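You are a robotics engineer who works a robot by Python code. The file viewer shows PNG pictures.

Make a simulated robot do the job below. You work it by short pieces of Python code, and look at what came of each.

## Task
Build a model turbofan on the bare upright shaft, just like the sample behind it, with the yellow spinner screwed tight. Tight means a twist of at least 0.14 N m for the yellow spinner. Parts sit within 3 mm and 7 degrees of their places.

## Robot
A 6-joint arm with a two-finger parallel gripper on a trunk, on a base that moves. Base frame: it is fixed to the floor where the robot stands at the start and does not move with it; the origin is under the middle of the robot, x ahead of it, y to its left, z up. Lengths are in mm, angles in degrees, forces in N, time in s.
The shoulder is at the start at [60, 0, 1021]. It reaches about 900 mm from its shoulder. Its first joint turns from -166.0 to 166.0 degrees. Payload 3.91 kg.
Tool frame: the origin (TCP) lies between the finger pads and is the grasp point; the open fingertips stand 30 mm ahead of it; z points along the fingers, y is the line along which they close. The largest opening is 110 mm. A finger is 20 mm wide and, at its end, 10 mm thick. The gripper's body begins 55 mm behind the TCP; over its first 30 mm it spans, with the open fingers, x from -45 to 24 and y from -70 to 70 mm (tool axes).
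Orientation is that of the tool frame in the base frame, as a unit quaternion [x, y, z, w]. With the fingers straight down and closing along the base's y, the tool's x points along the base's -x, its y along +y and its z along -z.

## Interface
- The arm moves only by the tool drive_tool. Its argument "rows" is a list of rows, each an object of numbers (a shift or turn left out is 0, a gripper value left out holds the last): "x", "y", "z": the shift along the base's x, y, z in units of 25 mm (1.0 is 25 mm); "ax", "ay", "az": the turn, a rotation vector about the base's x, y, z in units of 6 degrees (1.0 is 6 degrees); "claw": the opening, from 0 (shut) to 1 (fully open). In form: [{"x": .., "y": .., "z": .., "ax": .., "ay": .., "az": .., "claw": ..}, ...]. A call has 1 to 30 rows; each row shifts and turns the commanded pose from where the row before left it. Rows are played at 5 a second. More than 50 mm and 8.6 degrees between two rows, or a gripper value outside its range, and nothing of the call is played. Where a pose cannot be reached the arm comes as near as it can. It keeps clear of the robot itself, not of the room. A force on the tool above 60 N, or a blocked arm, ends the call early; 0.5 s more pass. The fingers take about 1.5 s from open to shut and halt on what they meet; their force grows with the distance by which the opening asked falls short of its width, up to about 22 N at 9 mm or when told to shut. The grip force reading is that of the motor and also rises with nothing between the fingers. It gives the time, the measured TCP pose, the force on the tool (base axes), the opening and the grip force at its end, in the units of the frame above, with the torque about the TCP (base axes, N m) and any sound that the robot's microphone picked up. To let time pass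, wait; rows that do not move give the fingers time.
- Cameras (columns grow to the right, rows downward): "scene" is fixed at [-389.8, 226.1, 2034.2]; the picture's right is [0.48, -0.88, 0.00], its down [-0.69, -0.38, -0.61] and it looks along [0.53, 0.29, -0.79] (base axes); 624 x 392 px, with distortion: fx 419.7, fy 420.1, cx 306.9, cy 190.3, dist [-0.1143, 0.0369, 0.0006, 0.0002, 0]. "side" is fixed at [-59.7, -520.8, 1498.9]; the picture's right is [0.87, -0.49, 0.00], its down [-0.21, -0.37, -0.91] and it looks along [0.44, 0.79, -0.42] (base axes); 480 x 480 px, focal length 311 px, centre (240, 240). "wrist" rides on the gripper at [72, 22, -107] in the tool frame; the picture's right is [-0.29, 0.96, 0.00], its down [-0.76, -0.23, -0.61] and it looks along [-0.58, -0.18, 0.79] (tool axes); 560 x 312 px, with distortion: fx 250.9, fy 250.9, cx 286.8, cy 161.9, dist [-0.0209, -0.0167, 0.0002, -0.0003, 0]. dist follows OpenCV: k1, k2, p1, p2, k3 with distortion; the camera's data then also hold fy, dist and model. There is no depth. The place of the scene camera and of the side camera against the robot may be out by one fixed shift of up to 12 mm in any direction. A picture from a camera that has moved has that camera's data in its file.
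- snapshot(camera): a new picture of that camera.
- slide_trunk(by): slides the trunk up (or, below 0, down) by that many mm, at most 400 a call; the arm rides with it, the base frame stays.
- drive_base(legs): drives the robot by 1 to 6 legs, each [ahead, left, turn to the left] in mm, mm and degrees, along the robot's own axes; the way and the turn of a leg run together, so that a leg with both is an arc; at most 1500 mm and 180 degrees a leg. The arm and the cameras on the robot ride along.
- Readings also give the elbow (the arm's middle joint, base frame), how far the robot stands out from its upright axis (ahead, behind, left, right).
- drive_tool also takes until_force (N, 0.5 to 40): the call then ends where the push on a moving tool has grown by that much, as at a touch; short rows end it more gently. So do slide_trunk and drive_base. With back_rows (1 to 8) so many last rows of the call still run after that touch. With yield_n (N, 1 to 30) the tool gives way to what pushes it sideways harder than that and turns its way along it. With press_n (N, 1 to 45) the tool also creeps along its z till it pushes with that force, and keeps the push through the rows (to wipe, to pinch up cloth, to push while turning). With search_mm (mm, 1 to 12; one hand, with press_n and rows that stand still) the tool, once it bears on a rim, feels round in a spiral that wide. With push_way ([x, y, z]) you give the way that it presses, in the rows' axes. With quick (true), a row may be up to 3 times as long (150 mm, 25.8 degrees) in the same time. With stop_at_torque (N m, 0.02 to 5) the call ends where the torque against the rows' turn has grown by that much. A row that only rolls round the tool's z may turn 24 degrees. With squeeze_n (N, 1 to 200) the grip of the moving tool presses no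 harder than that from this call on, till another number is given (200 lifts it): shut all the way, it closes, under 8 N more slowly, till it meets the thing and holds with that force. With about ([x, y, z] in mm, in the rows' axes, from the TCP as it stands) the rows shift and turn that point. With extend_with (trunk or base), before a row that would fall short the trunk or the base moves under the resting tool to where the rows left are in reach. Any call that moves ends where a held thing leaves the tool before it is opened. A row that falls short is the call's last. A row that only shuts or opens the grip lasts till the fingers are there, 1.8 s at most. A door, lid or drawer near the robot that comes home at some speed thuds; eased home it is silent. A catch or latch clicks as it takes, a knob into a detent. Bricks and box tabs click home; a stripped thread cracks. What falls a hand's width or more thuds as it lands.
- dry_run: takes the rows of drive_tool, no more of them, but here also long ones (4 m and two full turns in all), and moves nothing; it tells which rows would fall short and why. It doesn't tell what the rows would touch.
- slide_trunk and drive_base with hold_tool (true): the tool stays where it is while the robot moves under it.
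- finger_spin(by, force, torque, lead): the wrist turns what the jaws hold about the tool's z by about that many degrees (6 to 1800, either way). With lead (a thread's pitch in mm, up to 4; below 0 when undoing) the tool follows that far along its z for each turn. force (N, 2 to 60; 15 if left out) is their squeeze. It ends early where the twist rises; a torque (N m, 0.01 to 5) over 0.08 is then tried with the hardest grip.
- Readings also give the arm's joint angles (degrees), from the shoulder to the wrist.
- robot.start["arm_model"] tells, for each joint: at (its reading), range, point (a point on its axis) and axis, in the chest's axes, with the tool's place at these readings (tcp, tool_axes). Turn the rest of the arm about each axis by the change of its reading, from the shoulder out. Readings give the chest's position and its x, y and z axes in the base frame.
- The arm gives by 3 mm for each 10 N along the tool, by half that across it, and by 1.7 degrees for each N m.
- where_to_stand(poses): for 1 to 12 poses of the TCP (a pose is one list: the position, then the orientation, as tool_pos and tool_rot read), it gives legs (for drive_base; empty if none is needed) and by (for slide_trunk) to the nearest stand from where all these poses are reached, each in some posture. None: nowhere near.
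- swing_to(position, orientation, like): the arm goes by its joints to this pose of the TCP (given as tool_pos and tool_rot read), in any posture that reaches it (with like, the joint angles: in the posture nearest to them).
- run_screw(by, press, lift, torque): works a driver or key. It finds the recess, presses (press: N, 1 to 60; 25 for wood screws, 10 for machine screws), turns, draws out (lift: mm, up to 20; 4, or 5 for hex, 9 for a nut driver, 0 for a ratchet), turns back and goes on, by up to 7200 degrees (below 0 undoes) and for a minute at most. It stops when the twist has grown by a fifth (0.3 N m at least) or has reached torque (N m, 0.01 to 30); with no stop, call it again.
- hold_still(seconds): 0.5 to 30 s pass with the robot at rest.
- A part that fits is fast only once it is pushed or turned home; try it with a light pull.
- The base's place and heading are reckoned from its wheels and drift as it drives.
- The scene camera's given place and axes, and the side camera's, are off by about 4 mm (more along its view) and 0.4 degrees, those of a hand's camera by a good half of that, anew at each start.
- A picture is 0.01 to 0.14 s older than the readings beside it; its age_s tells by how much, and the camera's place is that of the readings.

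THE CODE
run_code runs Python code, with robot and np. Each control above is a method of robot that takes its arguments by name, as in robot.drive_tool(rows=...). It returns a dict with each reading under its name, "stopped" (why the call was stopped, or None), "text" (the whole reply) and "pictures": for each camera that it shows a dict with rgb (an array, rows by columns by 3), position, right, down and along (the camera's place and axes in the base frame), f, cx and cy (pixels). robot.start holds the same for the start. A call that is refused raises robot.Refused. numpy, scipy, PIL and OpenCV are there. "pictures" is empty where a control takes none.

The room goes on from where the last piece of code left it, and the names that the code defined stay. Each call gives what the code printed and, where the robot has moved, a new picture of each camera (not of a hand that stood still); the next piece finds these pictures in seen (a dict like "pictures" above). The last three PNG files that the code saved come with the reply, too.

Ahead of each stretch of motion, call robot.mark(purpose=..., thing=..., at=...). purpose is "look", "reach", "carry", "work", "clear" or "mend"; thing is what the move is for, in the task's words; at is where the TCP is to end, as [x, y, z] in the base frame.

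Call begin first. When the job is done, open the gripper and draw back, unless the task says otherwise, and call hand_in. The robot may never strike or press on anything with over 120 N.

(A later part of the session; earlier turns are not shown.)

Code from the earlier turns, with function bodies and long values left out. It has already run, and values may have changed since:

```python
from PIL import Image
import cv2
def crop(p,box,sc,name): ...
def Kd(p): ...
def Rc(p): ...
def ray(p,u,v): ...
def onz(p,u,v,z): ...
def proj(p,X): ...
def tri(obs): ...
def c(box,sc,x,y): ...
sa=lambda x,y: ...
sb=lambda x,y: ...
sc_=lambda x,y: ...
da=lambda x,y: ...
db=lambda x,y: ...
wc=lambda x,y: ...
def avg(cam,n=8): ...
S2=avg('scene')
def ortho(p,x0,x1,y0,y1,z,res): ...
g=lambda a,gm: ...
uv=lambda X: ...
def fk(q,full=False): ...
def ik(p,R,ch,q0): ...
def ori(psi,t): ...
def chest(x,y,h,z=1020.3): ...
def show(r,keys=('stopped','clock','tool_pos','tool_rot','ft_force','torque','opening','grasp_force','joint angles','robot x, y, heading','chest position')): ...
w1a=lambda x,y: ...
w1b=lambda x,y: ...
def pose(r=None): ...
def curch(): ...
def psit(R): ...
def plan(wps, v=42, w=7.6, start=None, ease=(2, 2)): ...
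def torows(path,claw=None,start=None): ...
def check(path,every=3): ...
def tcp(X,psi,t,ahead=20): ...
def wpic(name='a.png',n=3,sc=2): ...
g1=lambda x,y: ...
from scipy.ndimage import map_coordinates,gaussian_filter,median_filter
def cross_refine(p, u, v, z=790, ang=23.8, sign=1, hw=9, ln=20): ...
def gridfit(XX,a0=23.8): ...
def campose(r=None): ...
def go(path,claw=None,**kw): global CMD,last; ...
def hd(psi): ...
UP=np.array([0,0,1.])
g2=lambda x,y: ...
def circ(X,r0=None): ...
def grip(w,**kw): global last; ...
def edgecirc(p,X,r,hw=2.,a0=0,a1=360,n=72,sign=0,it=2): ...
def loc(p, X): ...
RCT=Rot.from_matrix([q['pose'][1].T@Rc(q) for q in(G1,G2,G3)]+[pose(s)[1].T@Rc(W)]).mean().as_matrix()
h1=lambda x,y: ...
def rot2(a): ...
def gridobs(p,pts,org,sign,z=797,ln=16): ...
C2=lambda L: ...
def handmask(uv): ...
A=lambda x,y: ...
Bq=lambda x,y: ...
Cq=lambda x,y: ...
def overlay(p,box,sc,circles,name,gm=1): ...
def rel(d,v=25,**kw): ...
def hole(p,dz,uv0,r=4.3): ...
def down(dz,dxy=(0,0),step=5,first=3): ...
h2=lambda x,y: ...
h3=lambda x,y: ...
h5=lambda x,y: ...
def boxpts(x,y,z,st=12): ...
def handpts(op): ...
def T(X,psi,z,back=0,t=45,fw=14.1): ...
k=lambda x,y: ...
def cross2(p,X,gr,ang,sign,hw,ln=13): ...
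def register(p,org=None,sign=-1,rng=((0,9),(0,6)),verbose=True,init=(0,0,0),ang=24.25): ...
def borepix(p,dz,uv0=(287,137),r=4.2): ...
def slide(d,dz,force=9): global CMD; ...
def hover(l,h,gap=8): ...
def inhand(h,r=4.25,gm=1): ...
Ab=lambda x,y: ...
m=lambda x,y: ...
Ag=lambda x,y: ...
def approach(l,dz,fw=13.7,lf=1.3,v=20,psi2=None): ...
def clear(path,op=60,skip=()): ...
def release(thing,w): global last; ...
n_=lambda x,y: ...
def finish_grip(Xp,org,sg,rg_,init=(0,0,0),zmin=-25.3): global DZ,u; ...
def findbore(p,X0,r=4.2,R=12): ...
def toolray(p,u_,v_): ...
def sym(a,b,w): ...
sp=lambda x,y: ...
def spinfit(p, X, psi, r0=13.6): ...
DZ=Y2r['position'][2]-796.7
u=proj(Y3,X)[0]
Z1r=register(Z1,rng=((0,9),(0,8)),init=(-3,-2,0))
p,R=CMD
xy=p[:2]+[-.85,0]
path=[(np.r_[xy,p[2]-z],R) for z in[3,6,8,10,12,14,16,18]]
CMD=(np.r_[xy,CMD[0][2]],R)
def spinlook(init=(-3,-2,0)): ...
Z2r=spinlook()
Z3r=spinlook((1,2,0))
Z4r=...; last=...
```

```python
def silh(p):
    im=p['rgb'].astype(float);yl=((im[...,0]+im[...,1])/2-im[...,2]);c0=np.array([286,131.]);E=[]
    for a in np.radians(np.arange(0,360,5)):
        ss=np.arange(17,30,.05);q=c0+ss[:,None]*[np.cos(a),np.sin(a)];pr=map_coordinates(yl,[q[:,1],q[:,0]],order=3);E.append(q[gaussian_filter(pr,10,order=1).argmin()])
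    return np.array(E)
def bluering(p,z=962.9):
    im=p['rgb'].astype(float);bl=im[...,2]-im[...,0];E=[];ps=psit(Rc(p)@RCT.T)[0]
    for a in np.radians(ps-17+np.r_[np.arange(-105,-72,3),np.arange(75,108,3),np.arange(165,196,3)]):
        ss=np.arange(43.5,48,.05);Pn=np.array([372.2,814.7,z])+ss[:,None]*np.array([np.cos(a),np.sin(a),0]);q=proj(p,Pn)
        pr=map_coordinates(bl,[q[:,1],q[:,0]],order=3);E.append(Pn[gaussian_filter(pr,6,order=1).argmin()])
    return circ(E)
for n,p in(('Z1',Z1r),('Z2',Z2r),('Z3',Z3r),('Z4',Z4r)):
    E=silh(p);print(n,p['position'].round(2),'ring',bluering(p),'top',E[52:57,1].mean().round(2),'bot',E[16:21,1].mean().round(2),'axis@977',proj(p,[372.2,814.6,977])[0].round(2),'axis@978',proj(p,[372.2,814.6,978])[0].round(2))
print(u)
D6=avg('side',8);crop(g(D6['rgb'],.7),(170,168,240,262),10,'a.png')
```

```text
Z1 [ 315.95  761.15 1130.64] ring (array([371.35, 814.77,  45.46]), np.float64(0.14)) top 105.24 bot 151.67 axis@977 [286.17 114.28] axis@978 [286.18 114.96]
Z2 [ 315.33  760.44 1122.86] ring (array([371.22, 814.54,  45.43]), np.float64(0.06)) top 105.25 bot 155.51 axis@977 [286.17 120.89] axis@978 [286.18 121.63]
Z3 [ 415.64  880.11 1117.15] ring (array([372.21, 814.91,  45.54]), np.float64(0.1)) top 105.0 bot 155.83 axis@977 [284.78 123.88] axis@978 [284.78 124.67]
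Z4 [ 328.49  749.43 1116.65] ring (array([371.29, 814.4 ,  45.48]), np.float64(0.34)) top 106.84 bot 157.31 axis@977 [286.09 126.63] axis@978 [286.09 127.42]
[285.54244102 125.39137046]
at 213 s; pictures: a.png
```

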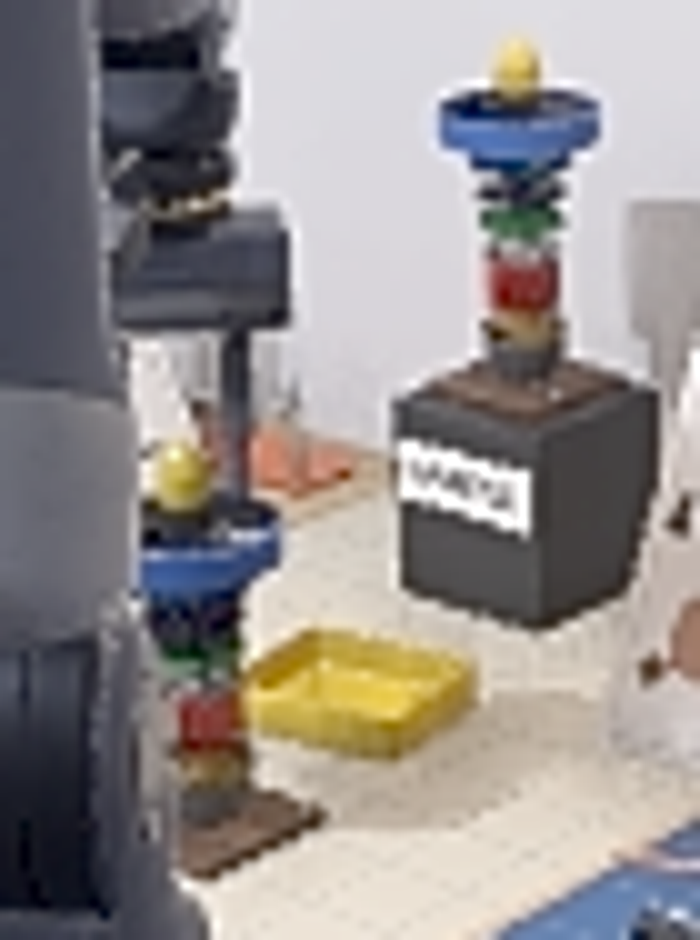

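```python
grip(0,squeeze_n=200)
Z5r=spinlook((-3,-2,0));E=silh(Z5r);print(Z5r['position'],E[52:57,1].mean(),E[16:21,1].mean())
last=robot.drive_tool(rows=[{},{},{}]+[{'az':-20/6}]*9,press_n=8,stop_at_torque=.15)
print(last['text'])
Z6r=spinlook((0,1,0));E=silh(Z6r);print(Z6r['position'],E[52:57,1].mean(),E[16:21,1].mean())
```

```text
{'stopped': None, 'clock': 214.1, 'tool_pos': [375.8, 814.0, 1009.0], 'ft_force': [-1.3, -0.4, -0.2], 'torque': [0.0, 0.05, -0.01], 'opening': 25.6, 'grasp_force': 22.4}
reg 22 good 22 [-2.39 -1.93  0.89  0.29  0.13 -0.01] med 0.05
psi 253 foot by hand [372.03 813.62 976.62] fit [372.31 814.71]
[ 328.60630415  749.3747498  1116.38768089] 107.09340216327845 157.51611882653938
clock: 217.0
tool_pos: [375.2, 814.7, 1008.0]
tool_rot: [0.8, 0.6, 0.001, -0.004]
ft_force: [-0.9, 0.7, 7.8]
torque: [-0.01, 0.02, -0.02]
opening: 25.6
grasp_force: 22.0
joint angles: [-6.9, 16.4, 0.0, 97.7, 0.4, 65.6, 166.6]
elbow: [231.6, 555.5, 1376.6]
joints allow a turn about the tool's z of: [0.0, -340.0]
trunk travel left (down, up): [-461.0, 129.0]
robot x, y, heading: [161.8, 443.0, 53.8]
stands out: [527.0, 296.0, 296.0, 296.0]
chest position: [159.6, 443.0, 1020.7]
chest axes: [[0.5921, 0.8058, -0.0001], [-0.8058, 0.5921, -0.0007], [-0.0005, 0.0004, 1.0]]
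reg 13 good 13 [-0.62  2.   -0.03 -0.29 -0.02  0.09] med 0.05
psi 74 foot by hand [372.49 815.43 975.9 ] fit [372.22 814.37]
[ 415.98438485  879.99634966 1115.66974393] 107.11321218778949 157.020487973179
at 217 s; pictures: scene, wrist, side, a.png, b.png
```

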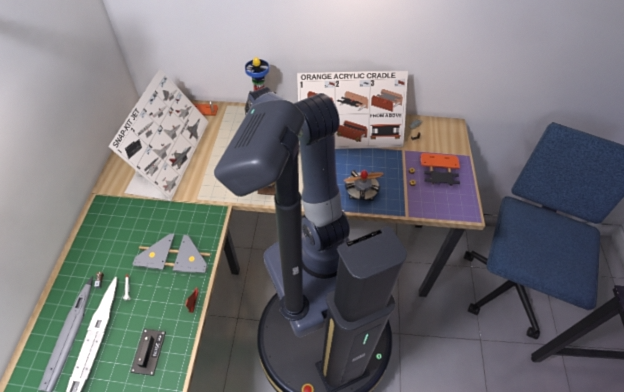

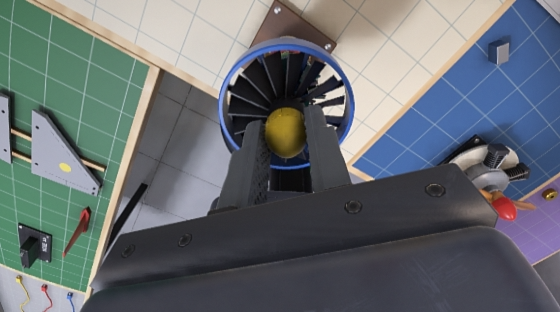

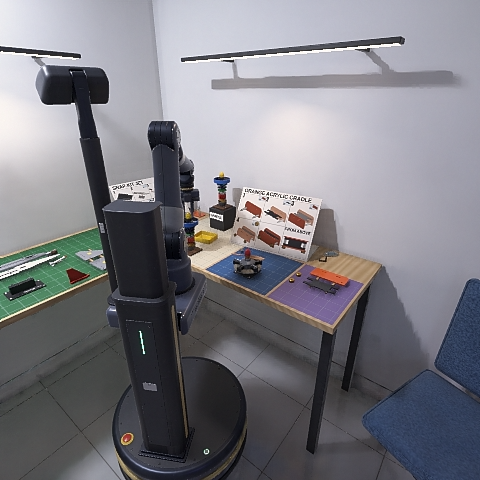

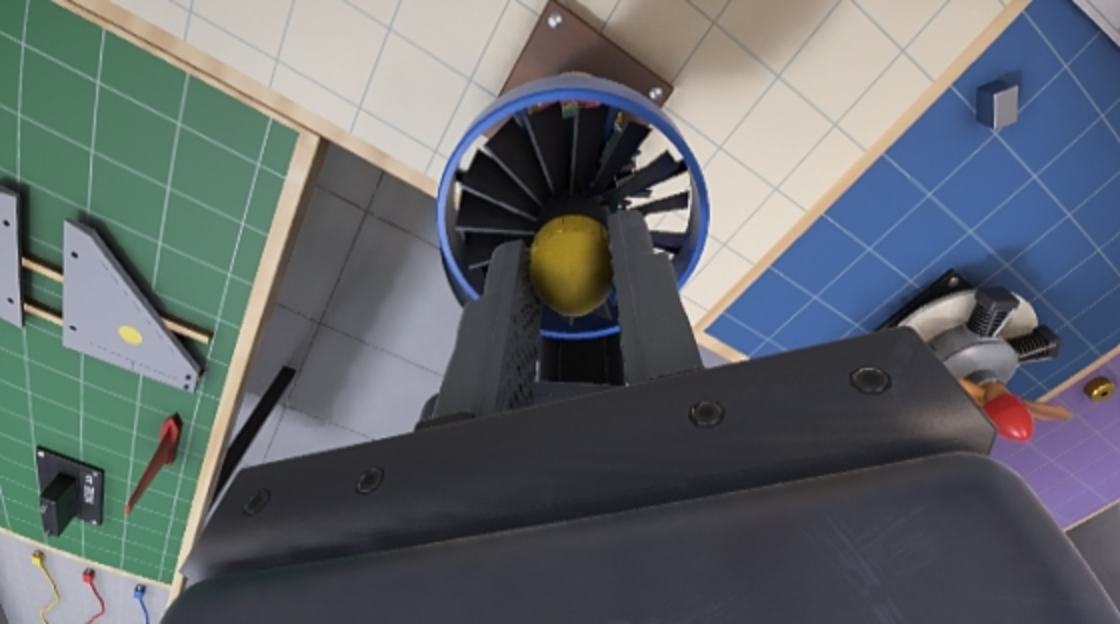

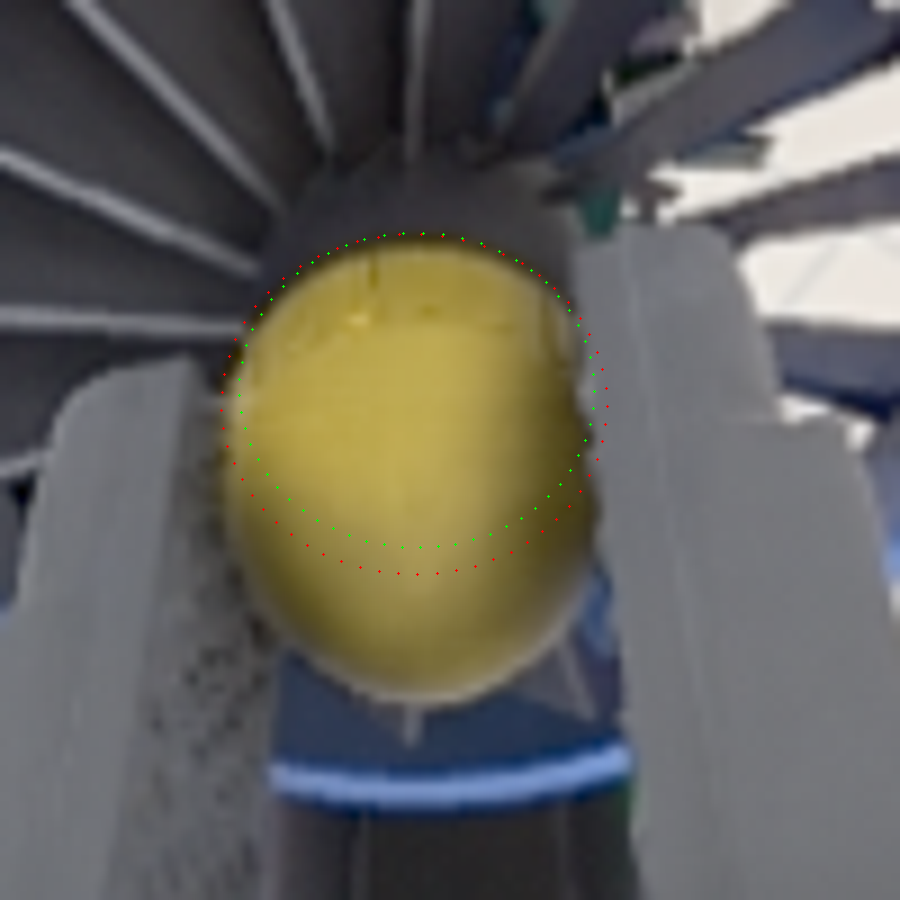

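```python
last=robot.drive_tool(rows=[{'z':1.8/25},{'z':1.8/25},{},{},{}])
print(last['text'])
Z7r=spinlook((0,1,0));E=silh(Z7r);print(Z7r['position'],E[52:57,1].mean(),E[16:21,1].mean())
```

```text
clock: 218.0
tool_pos: [375.2, 814.7, 1008.0]
tool_rot: [0.8, 0.6, 0.001, -0.004]
ft_force: [-0.9, 1.1, -0.4]
mean force: [-1.41, 1.13, 0.0]
torque: [0.05, 0.05, 0.03]
opening: 25.6
grasp_force: 21.8
joint angles: [-6.9, 16.3, 0.0, 97.8, 0.4, 65.6, 166.6]
elbow: [231.6, 555.5, 1376.6]
joints allow a turn about the tool's z of: [0.0, -340.0]
trunk travel left (down, up): [-461.0, 129.0]
robot x, y, heading: [161.8, 443.0, 53.8]
stands out: [527.0, 296.0, 296.0, 296.0]
chest position: [159.9, 443.4, 1020.6]
chest axes: [[0.5922, 0.8058, -0.0005], [-0.8058, 0.5922, -0.0007], [-0.0003, 0.0008, 1.0]]
reg 13 good 13 [-0.51  2.   -0.06 -0.3  -0.02  0.07] med 0.05
psi 74 foot by hand [372.49 815.4  975.87] fit [372.24 814.35]
[ 416.09241785  880.00359416 1115.63573649] 107.1232880042212 157.05044963055346
at 218 s; pictures: scene, wrist, side, a.png, b.png
```

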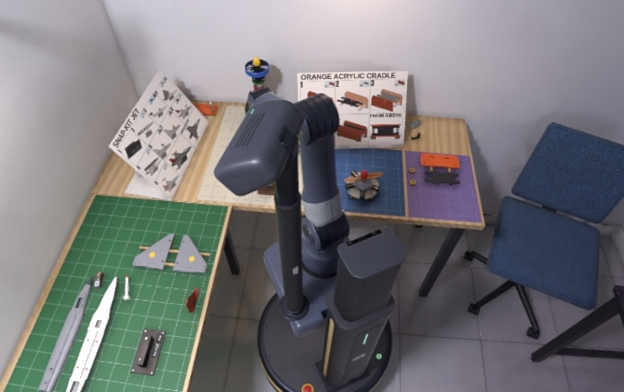

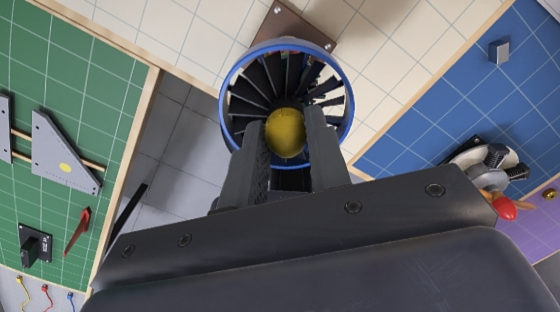

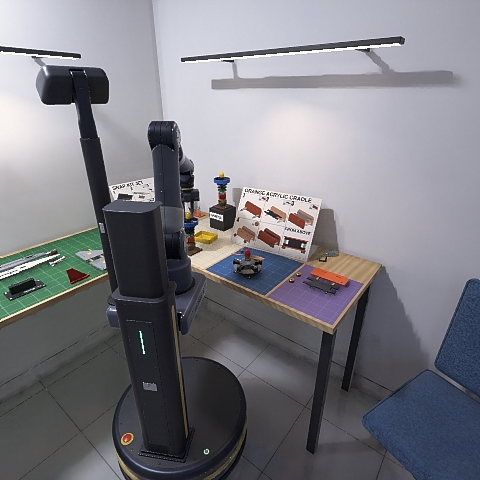

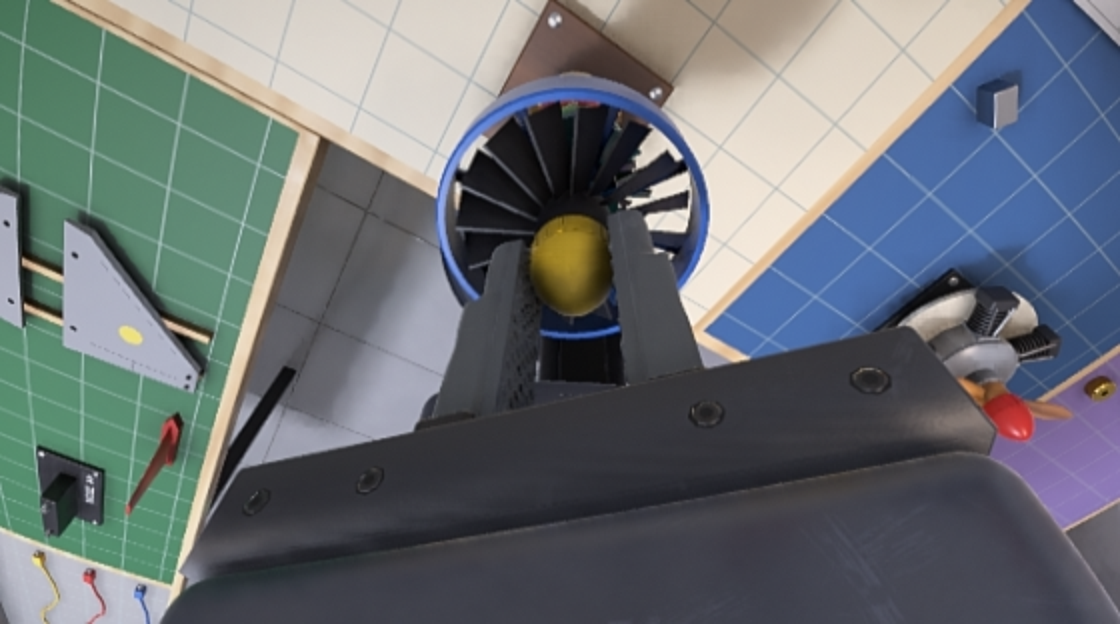

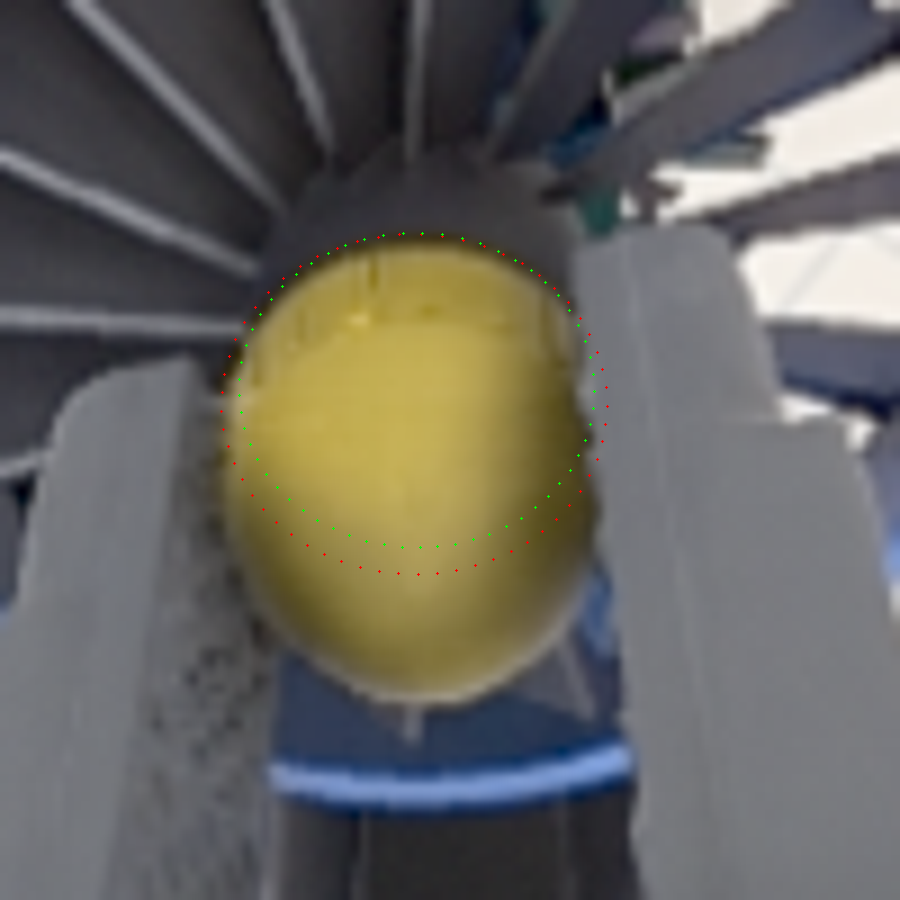

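```python
last=robot.drive_tool(rows=[{'z':2/25},{},{},{}])
show(last);print(last.get('mean force'))
Z8r=register(avg('wrist',3),rng=((0,9),(0,8)),init=(0,1,0));E=silh(Z8r);print(Z8r['position'],E[52:57,1].mean(),E[16:21,1].mean())
```

```text
{'stopped': None, 'clock': 218.9, 'tool_pos': [375.2, 814.8, 1008.1], 'tool_rot': [0.8, 0.6, 0.001, -0.003], 'ft_force': [-0.7, -3.0, -6.3], 'torque': [0.02, 0.03, 0.04], 'opening': 25.6, 'grasp_force': 22.3, 'joint angles': [-7.0, 16.3, 0.0, 97.7, 0.4, 65.7, 166.7], 'robot x, y, heading': [161.9, 442.9, 53.8], 'chest position': [160.2, 443.3, 1020.5]}
[0.26, -1.76, -5.67]
reg 13 good 13 [-0.46  2.11 -0.08 -0.3  -0.02  0.06] med 0.05
[ 416.23652487  880.20557492 1115.52120351] 107.09302250190699 156.9810953734521
at 219 s; pictures: scene, wrist, side
```

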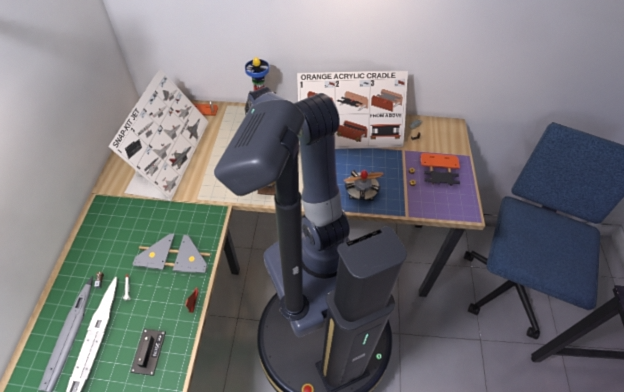

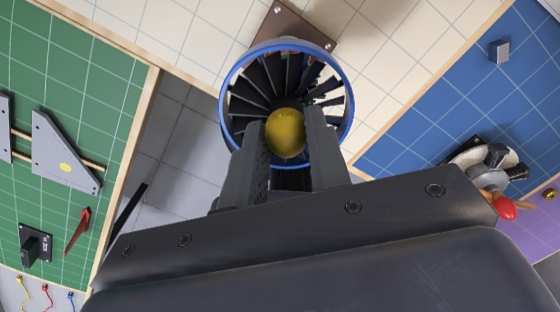

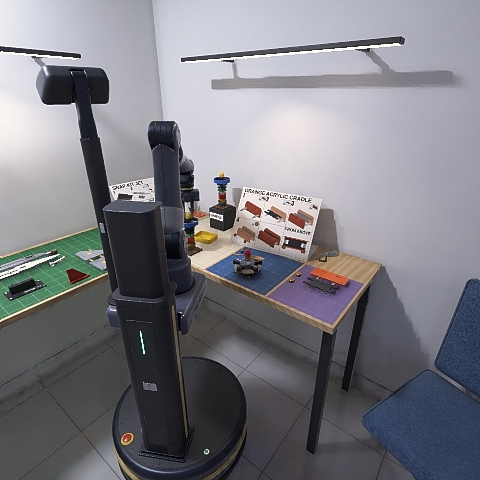

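```python
last=robot.drive_tool(rows=[{'z':-2.4/25}])
last=robot.finger_spin(by=1800,force=15,torque=0.2,lead=1.0)
print(last['text'])
Z9r=spinlook((0,0,0));E=silh(Z9r);print(Z9r['position'],E[52:57,1].mean(),E[16:21,1].mean(),proj(Z9r,[[372.2,814.6,972],[372.2,814.6,973]]))
```

```text
clock: 256.9
tool_pos: [375.9, 813.5, 1005.5]
tool_rot: [-0.628, 0.779, -0.001, -0.005]
ft_force: [-0.6, 0.0, -0.6]
mean force: [-0.67, 0.58, 0.44]
torque: [0.01, 0.01, 0.03]
opening: 40.0
grasp_force: 0.0
joint angles: [-7.0, 17.1, 0.0, 97.3, 0.1, 66.2, -17.0]
elbow: [233.0, 562.4, 1376.0]
trunk travel left (down, up): [-461.0, 129.0]
robot x, y, heading: [161.9, 443.0, 53.8]
stands out: [476.0, 296.0, 296.0, 296.0]
chest position: [160.0, 443.3, 1020.6]
chest axes: [[0.5922, 0.8058, -0.0004], [-0.8058, 0.5922, -0.0006], [-0.0002, 0.0007, 1.0]]
fingers rolled: 715.0
strokes: 7
stopped: the twist at the wrist rose to the torque asked for
reg 21 good 21 [-4.73 -3.22  0.03  0.33  0.07 -0.03] med 0.05
psi 258 foot by hand [372.38 813.43 973.67] fit [372.25 815.09]
[ 335.26511605  746.5786763  1113.43410649] 107.64853919621012 158.02410404377318 [[286.68667857 125.41996232]
 [286.69577902 126.18548635]]
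at 257 s; pictures: scene, wrist, side, a.png, b.png
```

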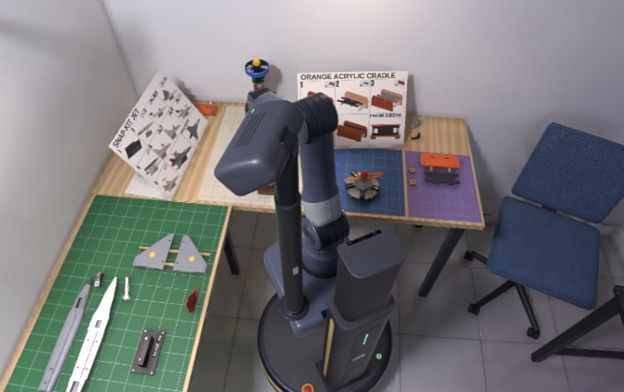

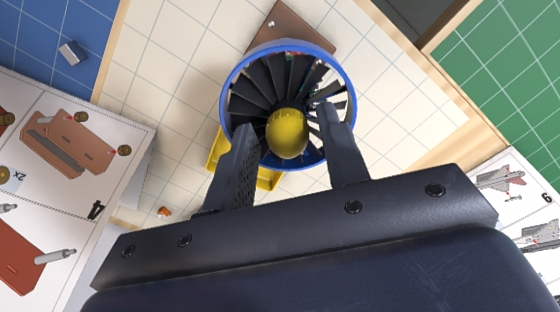

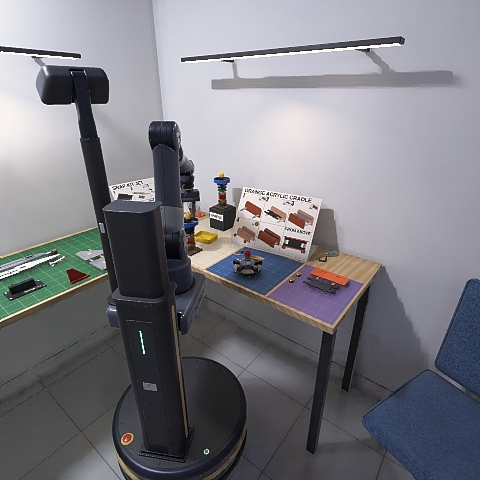

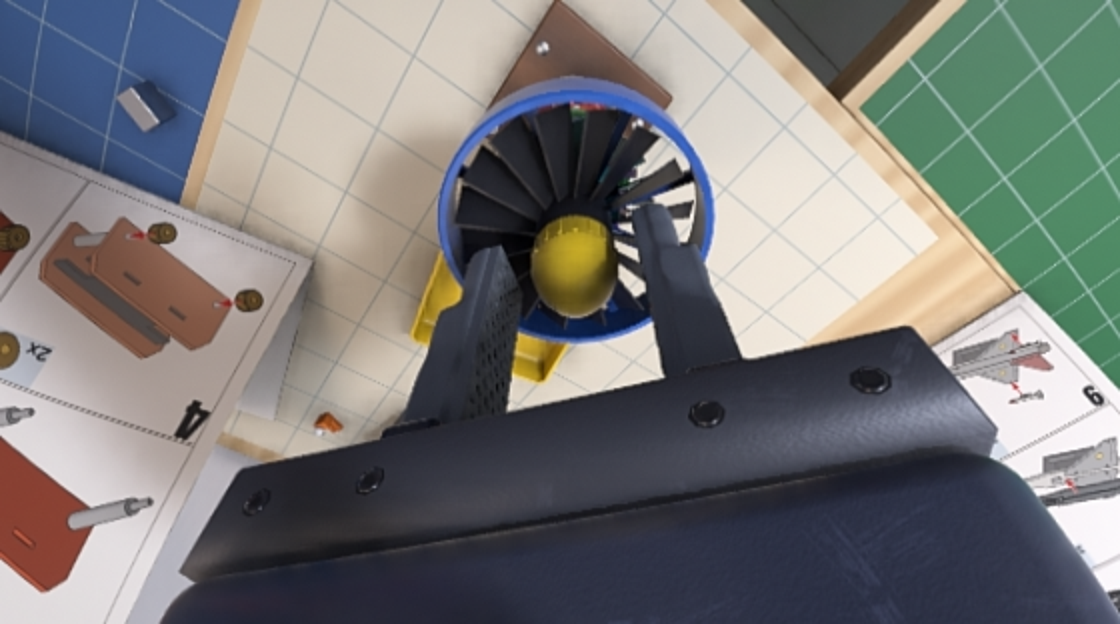

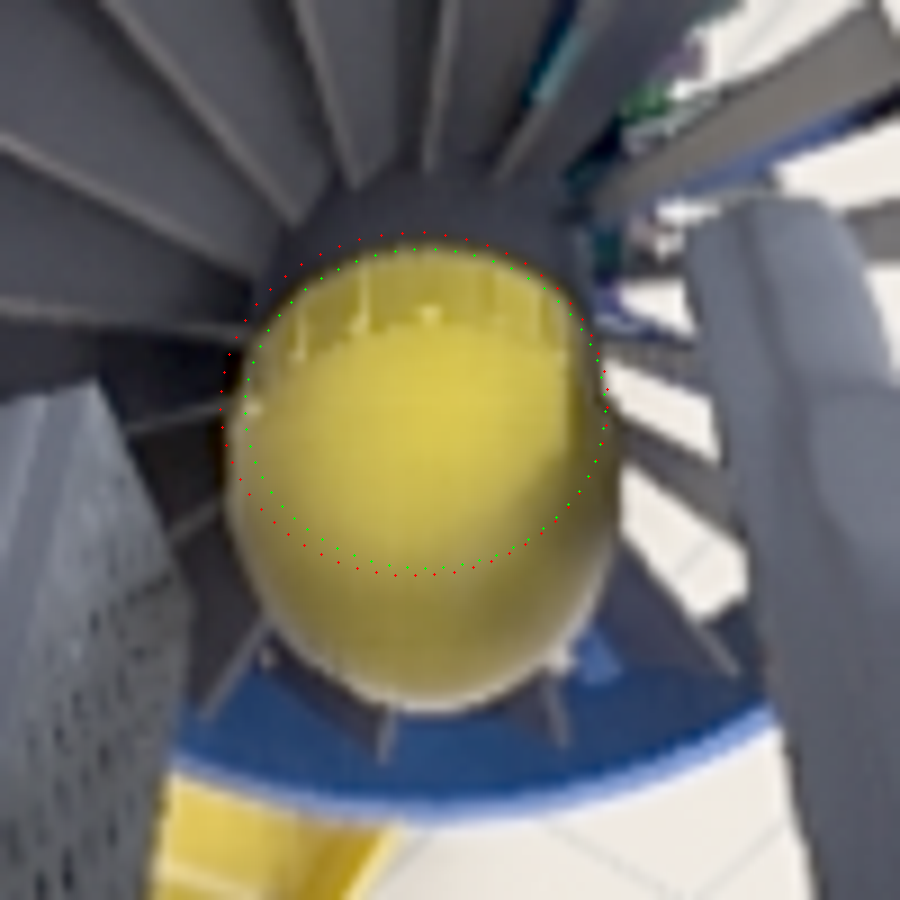

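```python
D7=avg('side',12);crop(g(D7['rgb'],.7),(176,206,204,236),28,'a.png');crop(g(D7['rgb'],.7),(208,166,236,196),28,'b.png')
def cent(p,box,f,th):
    im=p['rgb'].astype(float)[box[1]:box[3],box[0]:box[2]];w=np.clip(f(im)-th,0,None);yy,xx=np.mgrid[box[1]:box[3],box[0]:box[2]]
    return np.array([(w*xx).sum(),(w*yy).sum()])/w.sum()
fy=lambda im:np.minimum(im[...,0],im[...,1])-im[...,2];fb=lambda im:im[...,2]-im[...,0]
cs_=cent(D7,(217,169,227,181),fy,25);cS=cent(S2,(250,54,263,70),fy,25);XS_,e=tri([(D7,*cs_),(S2,*cS)]);print('sample spinner',XS_,e)
cm=cent(D7,(184,210,193,221),fy,25)
def zat(p,uv_,xy,near=0):
    o,r=ray(p,*uv_);dist=np.linalg.norm(np.array(xy[:2])-o[:2])-near;return o[2]+r[2]*dist/np.linalg.norm(r[:2])
MY=(407.5,825.6)
bs=cent(D7,(220,178,225,184),fb,45);bm=cent(D7,(186,221,192,229),fb,45)
a=zat(D7,cs_,XS_),zat(D7,bs,XS_,44);b=zat(D7,cm,MY),zat(D7,bm,MY,44)
print('sample',a,a[0]-a[1]);print('mine',b,b[0]-b[1])
np.set_printoptions(linewidth=200)
print(D7['rgb'][169:190,221:223].mean(1).round().astype(int).T);print(D7['rgb'][209:234,187:189].mean(1).round().astype(int).T)
```

```text
sample spinner [ 690.  1036.2 1093.9] [0.8, 0.8]
sample (np.float64(1094.4519401662028), np.float64(1063.6139769943798)) 30.83796317182305
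mine (np.float64(970.1112895107104), np.float64(940.4893960723354)) 29.621893438375082
[[210 212 218 230 225 218 170 172  94  32  14  57  52  48  62   3  25  16  18  24  20]
 [208 208 207 209 196 186 139 146  78  28  18  72  78  78  89  24  38  18  16  31  44]
 [216 210 187 151 106  86  48  80  46  24  39 118 142 146 143  54  53  32  30  34  28]]
[[224 214 220 158 195 204 177 178 140 161  40  27  22  10  60  29  30  38  26   8  16  26  28  16   4]
 [214 204 208 144 176 181 153 154 120 145  32  25  24  18  76  52  56  60  42  16  18  24  29  24  22]
 [210 200 199 116 122 102  60  58  34  85   7  24  34  41 120 110 116 114  79  36  30  36  35  22   8]]
at 257 s; pictures: a.png, b.png
```

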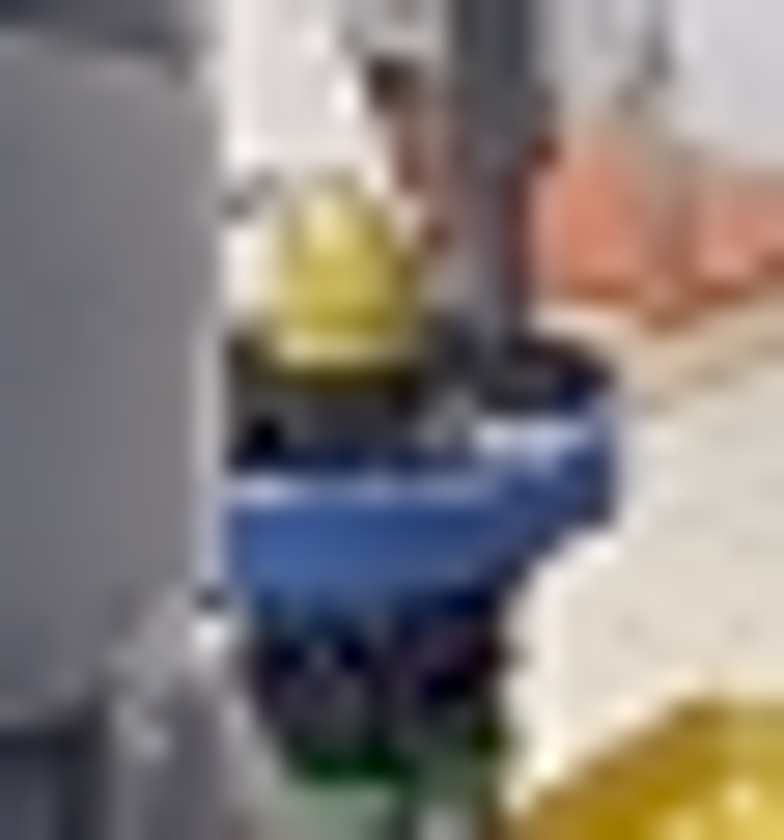

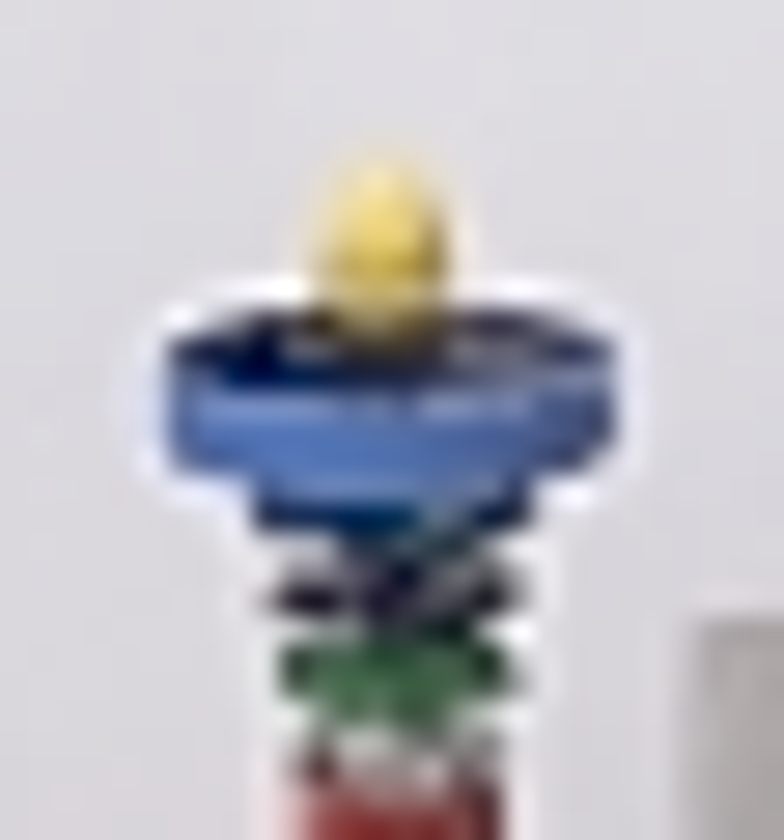

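```python
p,R=pose();ps=psit(R)[0];CMD=(p,ori(ps,0))
robot.mark(purpose='clear',thing='model turbofan',at=[335,745,1110])
path=plan([[p[0]-2,p[1]-3,1062,ps,0],[335,745,1110,ps,0]],v=32);check(path,2)
go(path,claw=lambda i,n:110 if i>0 else None)
Fin=wpic();Fr=register(Fin,rng=((0,9),(0,8)),init=(-3,-2,0))
ax=lambda z:[372.2,814.7,z]
overlay(Fr,(235,45,345,175),8,[(ax(962.5),45.4,(255,255,0))],'b.png',.6)
S9=avg('scene',4);D9=avg('side',6)
a=Image.fromarray(np.clip(np.abs(S9['rgb'].astype(int)-S2['rgb'])*3,0,255).astype(np.uint8)).resize((1092,686),Image.BICUBIC)
b=Image.fromarray(g(D9['rgb'],.7)).crop((170,168,240,262)).resize((511,686),Image.BICUBIC)
im=Image.new('RGB',(1603,686));im.paste(a,(0,0));im.paste(b,(1092,0));im.save('c.png')
```

```text
0 [ 376.  813. 1016.] [258.   0.] [ -7.  16.  97.  -0.  67. -17.] 
2 [ 373.  810. 1066.] [258.   0.] [ -7.  12.  92.  -0.  76. -17.] 
4 [ 350.  770. 1102.] [258.   0.] [ -7.   3.  95.  -0.  82. -17.] 
6 [ 335.  745. 1110.] [258.   0.] [ -8.  -2.  98.  -0.  83. -16.] 
rows 7 max joint step 5.1
{'stopped': None, 'clock': 258.7, 'tool_pos': [333.7, 744.8, 1110.7], 'ft_force': [0.4, 0.2, -0.7], 'torque': [0.02, 0.0, 0.04], 'opening': 110.3, 'grasp_force': 0.1, 'joint angles': [-7.6, -1.4, 0.0, 98.0, 0.0, 84.0, -16.1]}
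  err [-1.3 -0.2  0.7] cam [-0.6  2.1 -0.3] [-0.38  0.29 -0.34] []
reg 28 good 28 [-2.11 -2.94  0.99  0.33  0.08  0.09] med 0.05
at 259 s; pictures: scene, wrist, side, a.png, b.png, c.png
```

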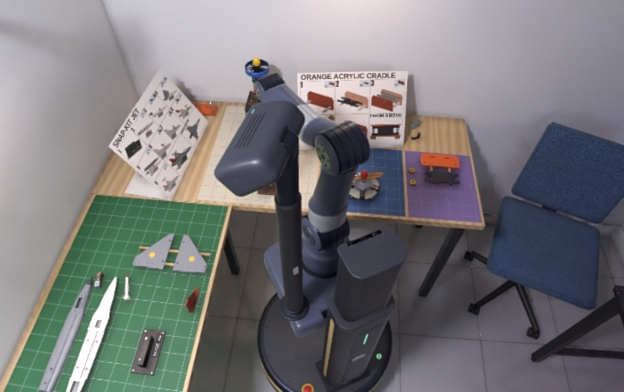

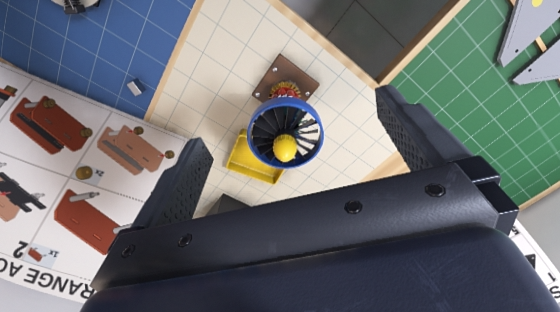

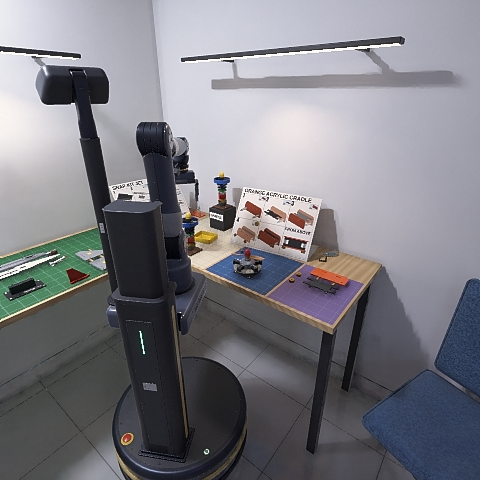

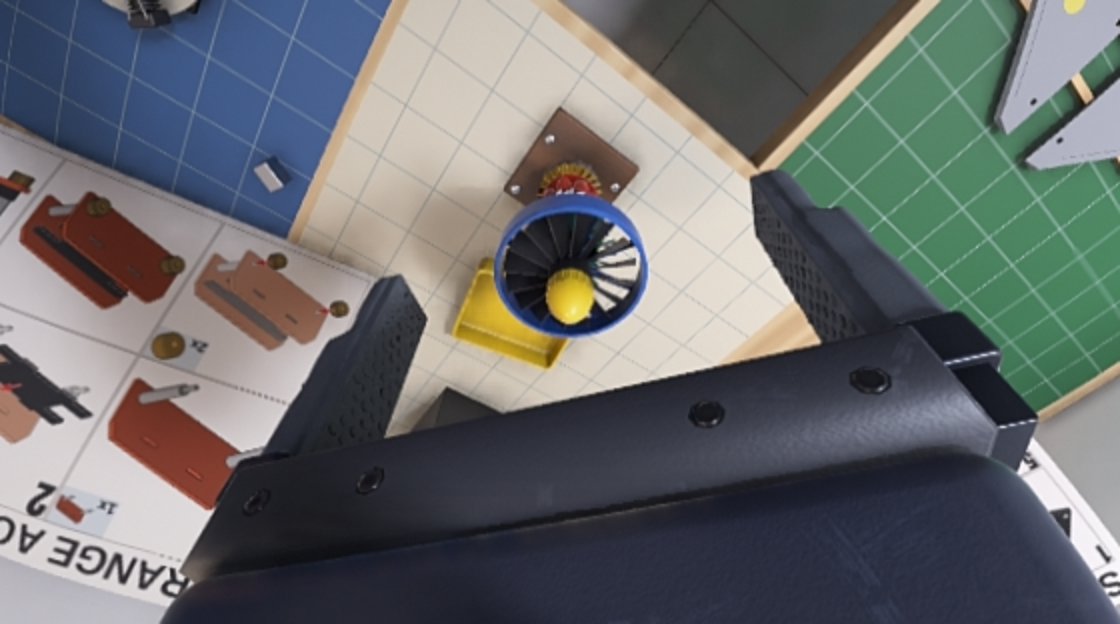

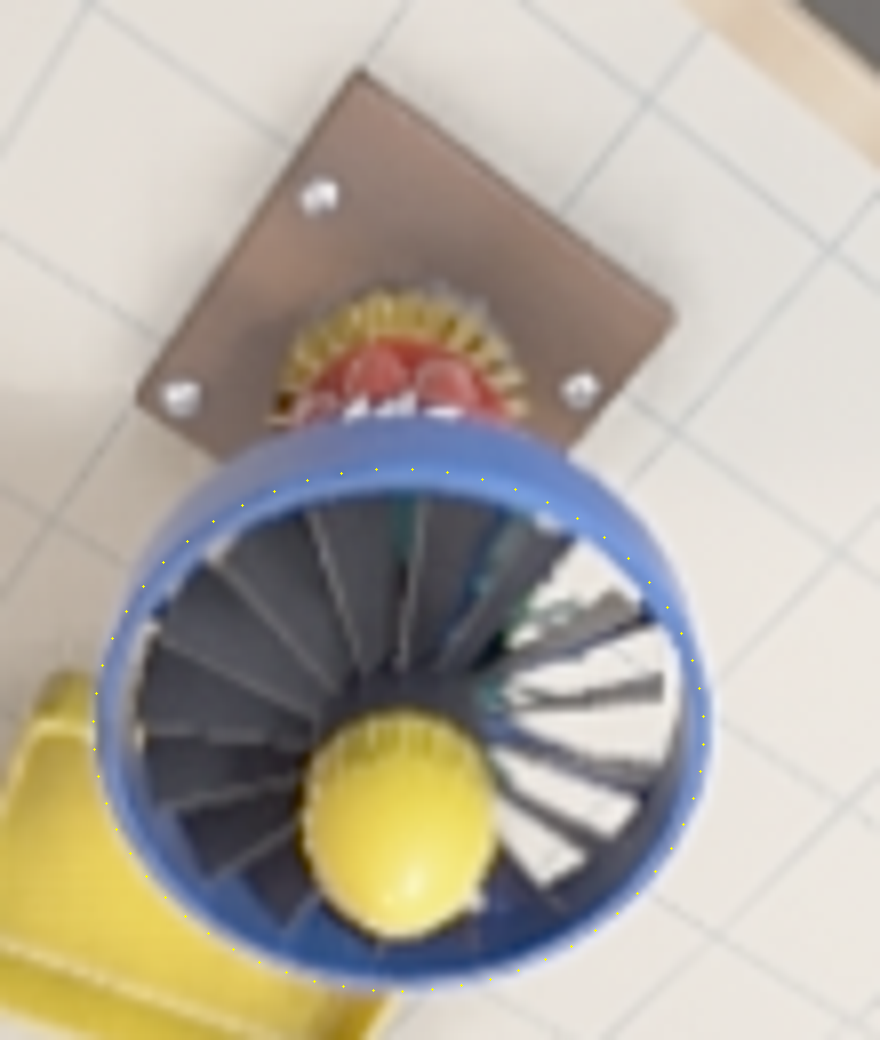

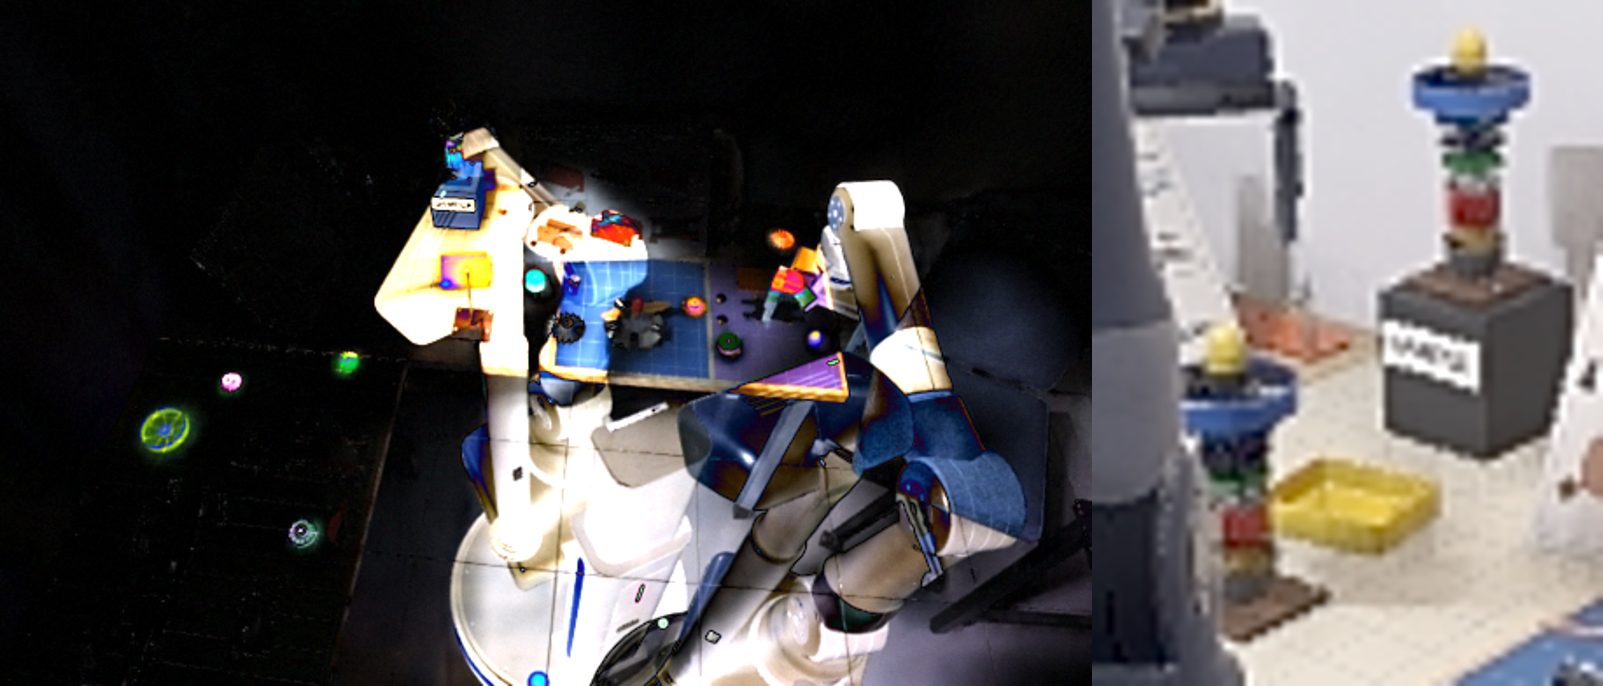

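```python
def elev(p,xy,z0):
    o=p['position'];dv=np.r_[np.array(xy[:2])-o[:2],0];dv/=np.linalg.norm(dv);rt=np.array([dv[1],-dv[0],0])
    ss=np.arange(-60,60,.3);zs=np.arange(30,-205,-.3)+z0;Pn=np.r_[xy[:2],0]-20*dv+ss[None,:,None]*rt+zs[:,None,None]*UP
    q=proj(p,Pn.reshape(-1,3)).reshape(len(zs),len(ss),2).astype(np.float32);return cv2.remap(g(p['rgb'],.6),q[...,0],q[...,1],cv2.INTER_CUBIC)
Image.fromarray(np.hstack([elev(D9,MY,970.1+2.5),elev(D9,XS_,1094.4)])).save('a.png')
fr=lambda im:im[...,0]-1.6*im[...,1]-.4*im[...,2]
print('red below spinner: sample',1094.4-zat(D9,cent(D9,(220,192,226,200),fr,20),XS_,20),'mine',970.1-zat(D9,cent(D9,(188,236,194,244),fr,20),MY,20))
```

```text
red below spinner: sample 122.46510582670396 mine 121.25575960706726
at 259 s; pictures: a.png
```

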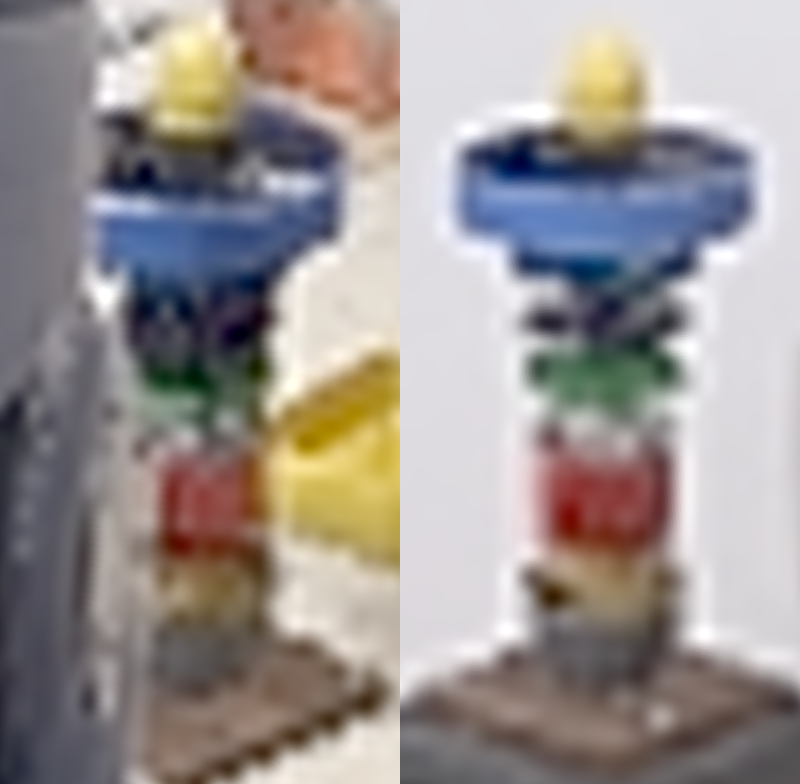

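Request:
hand_in()

```text
Handed in.
```

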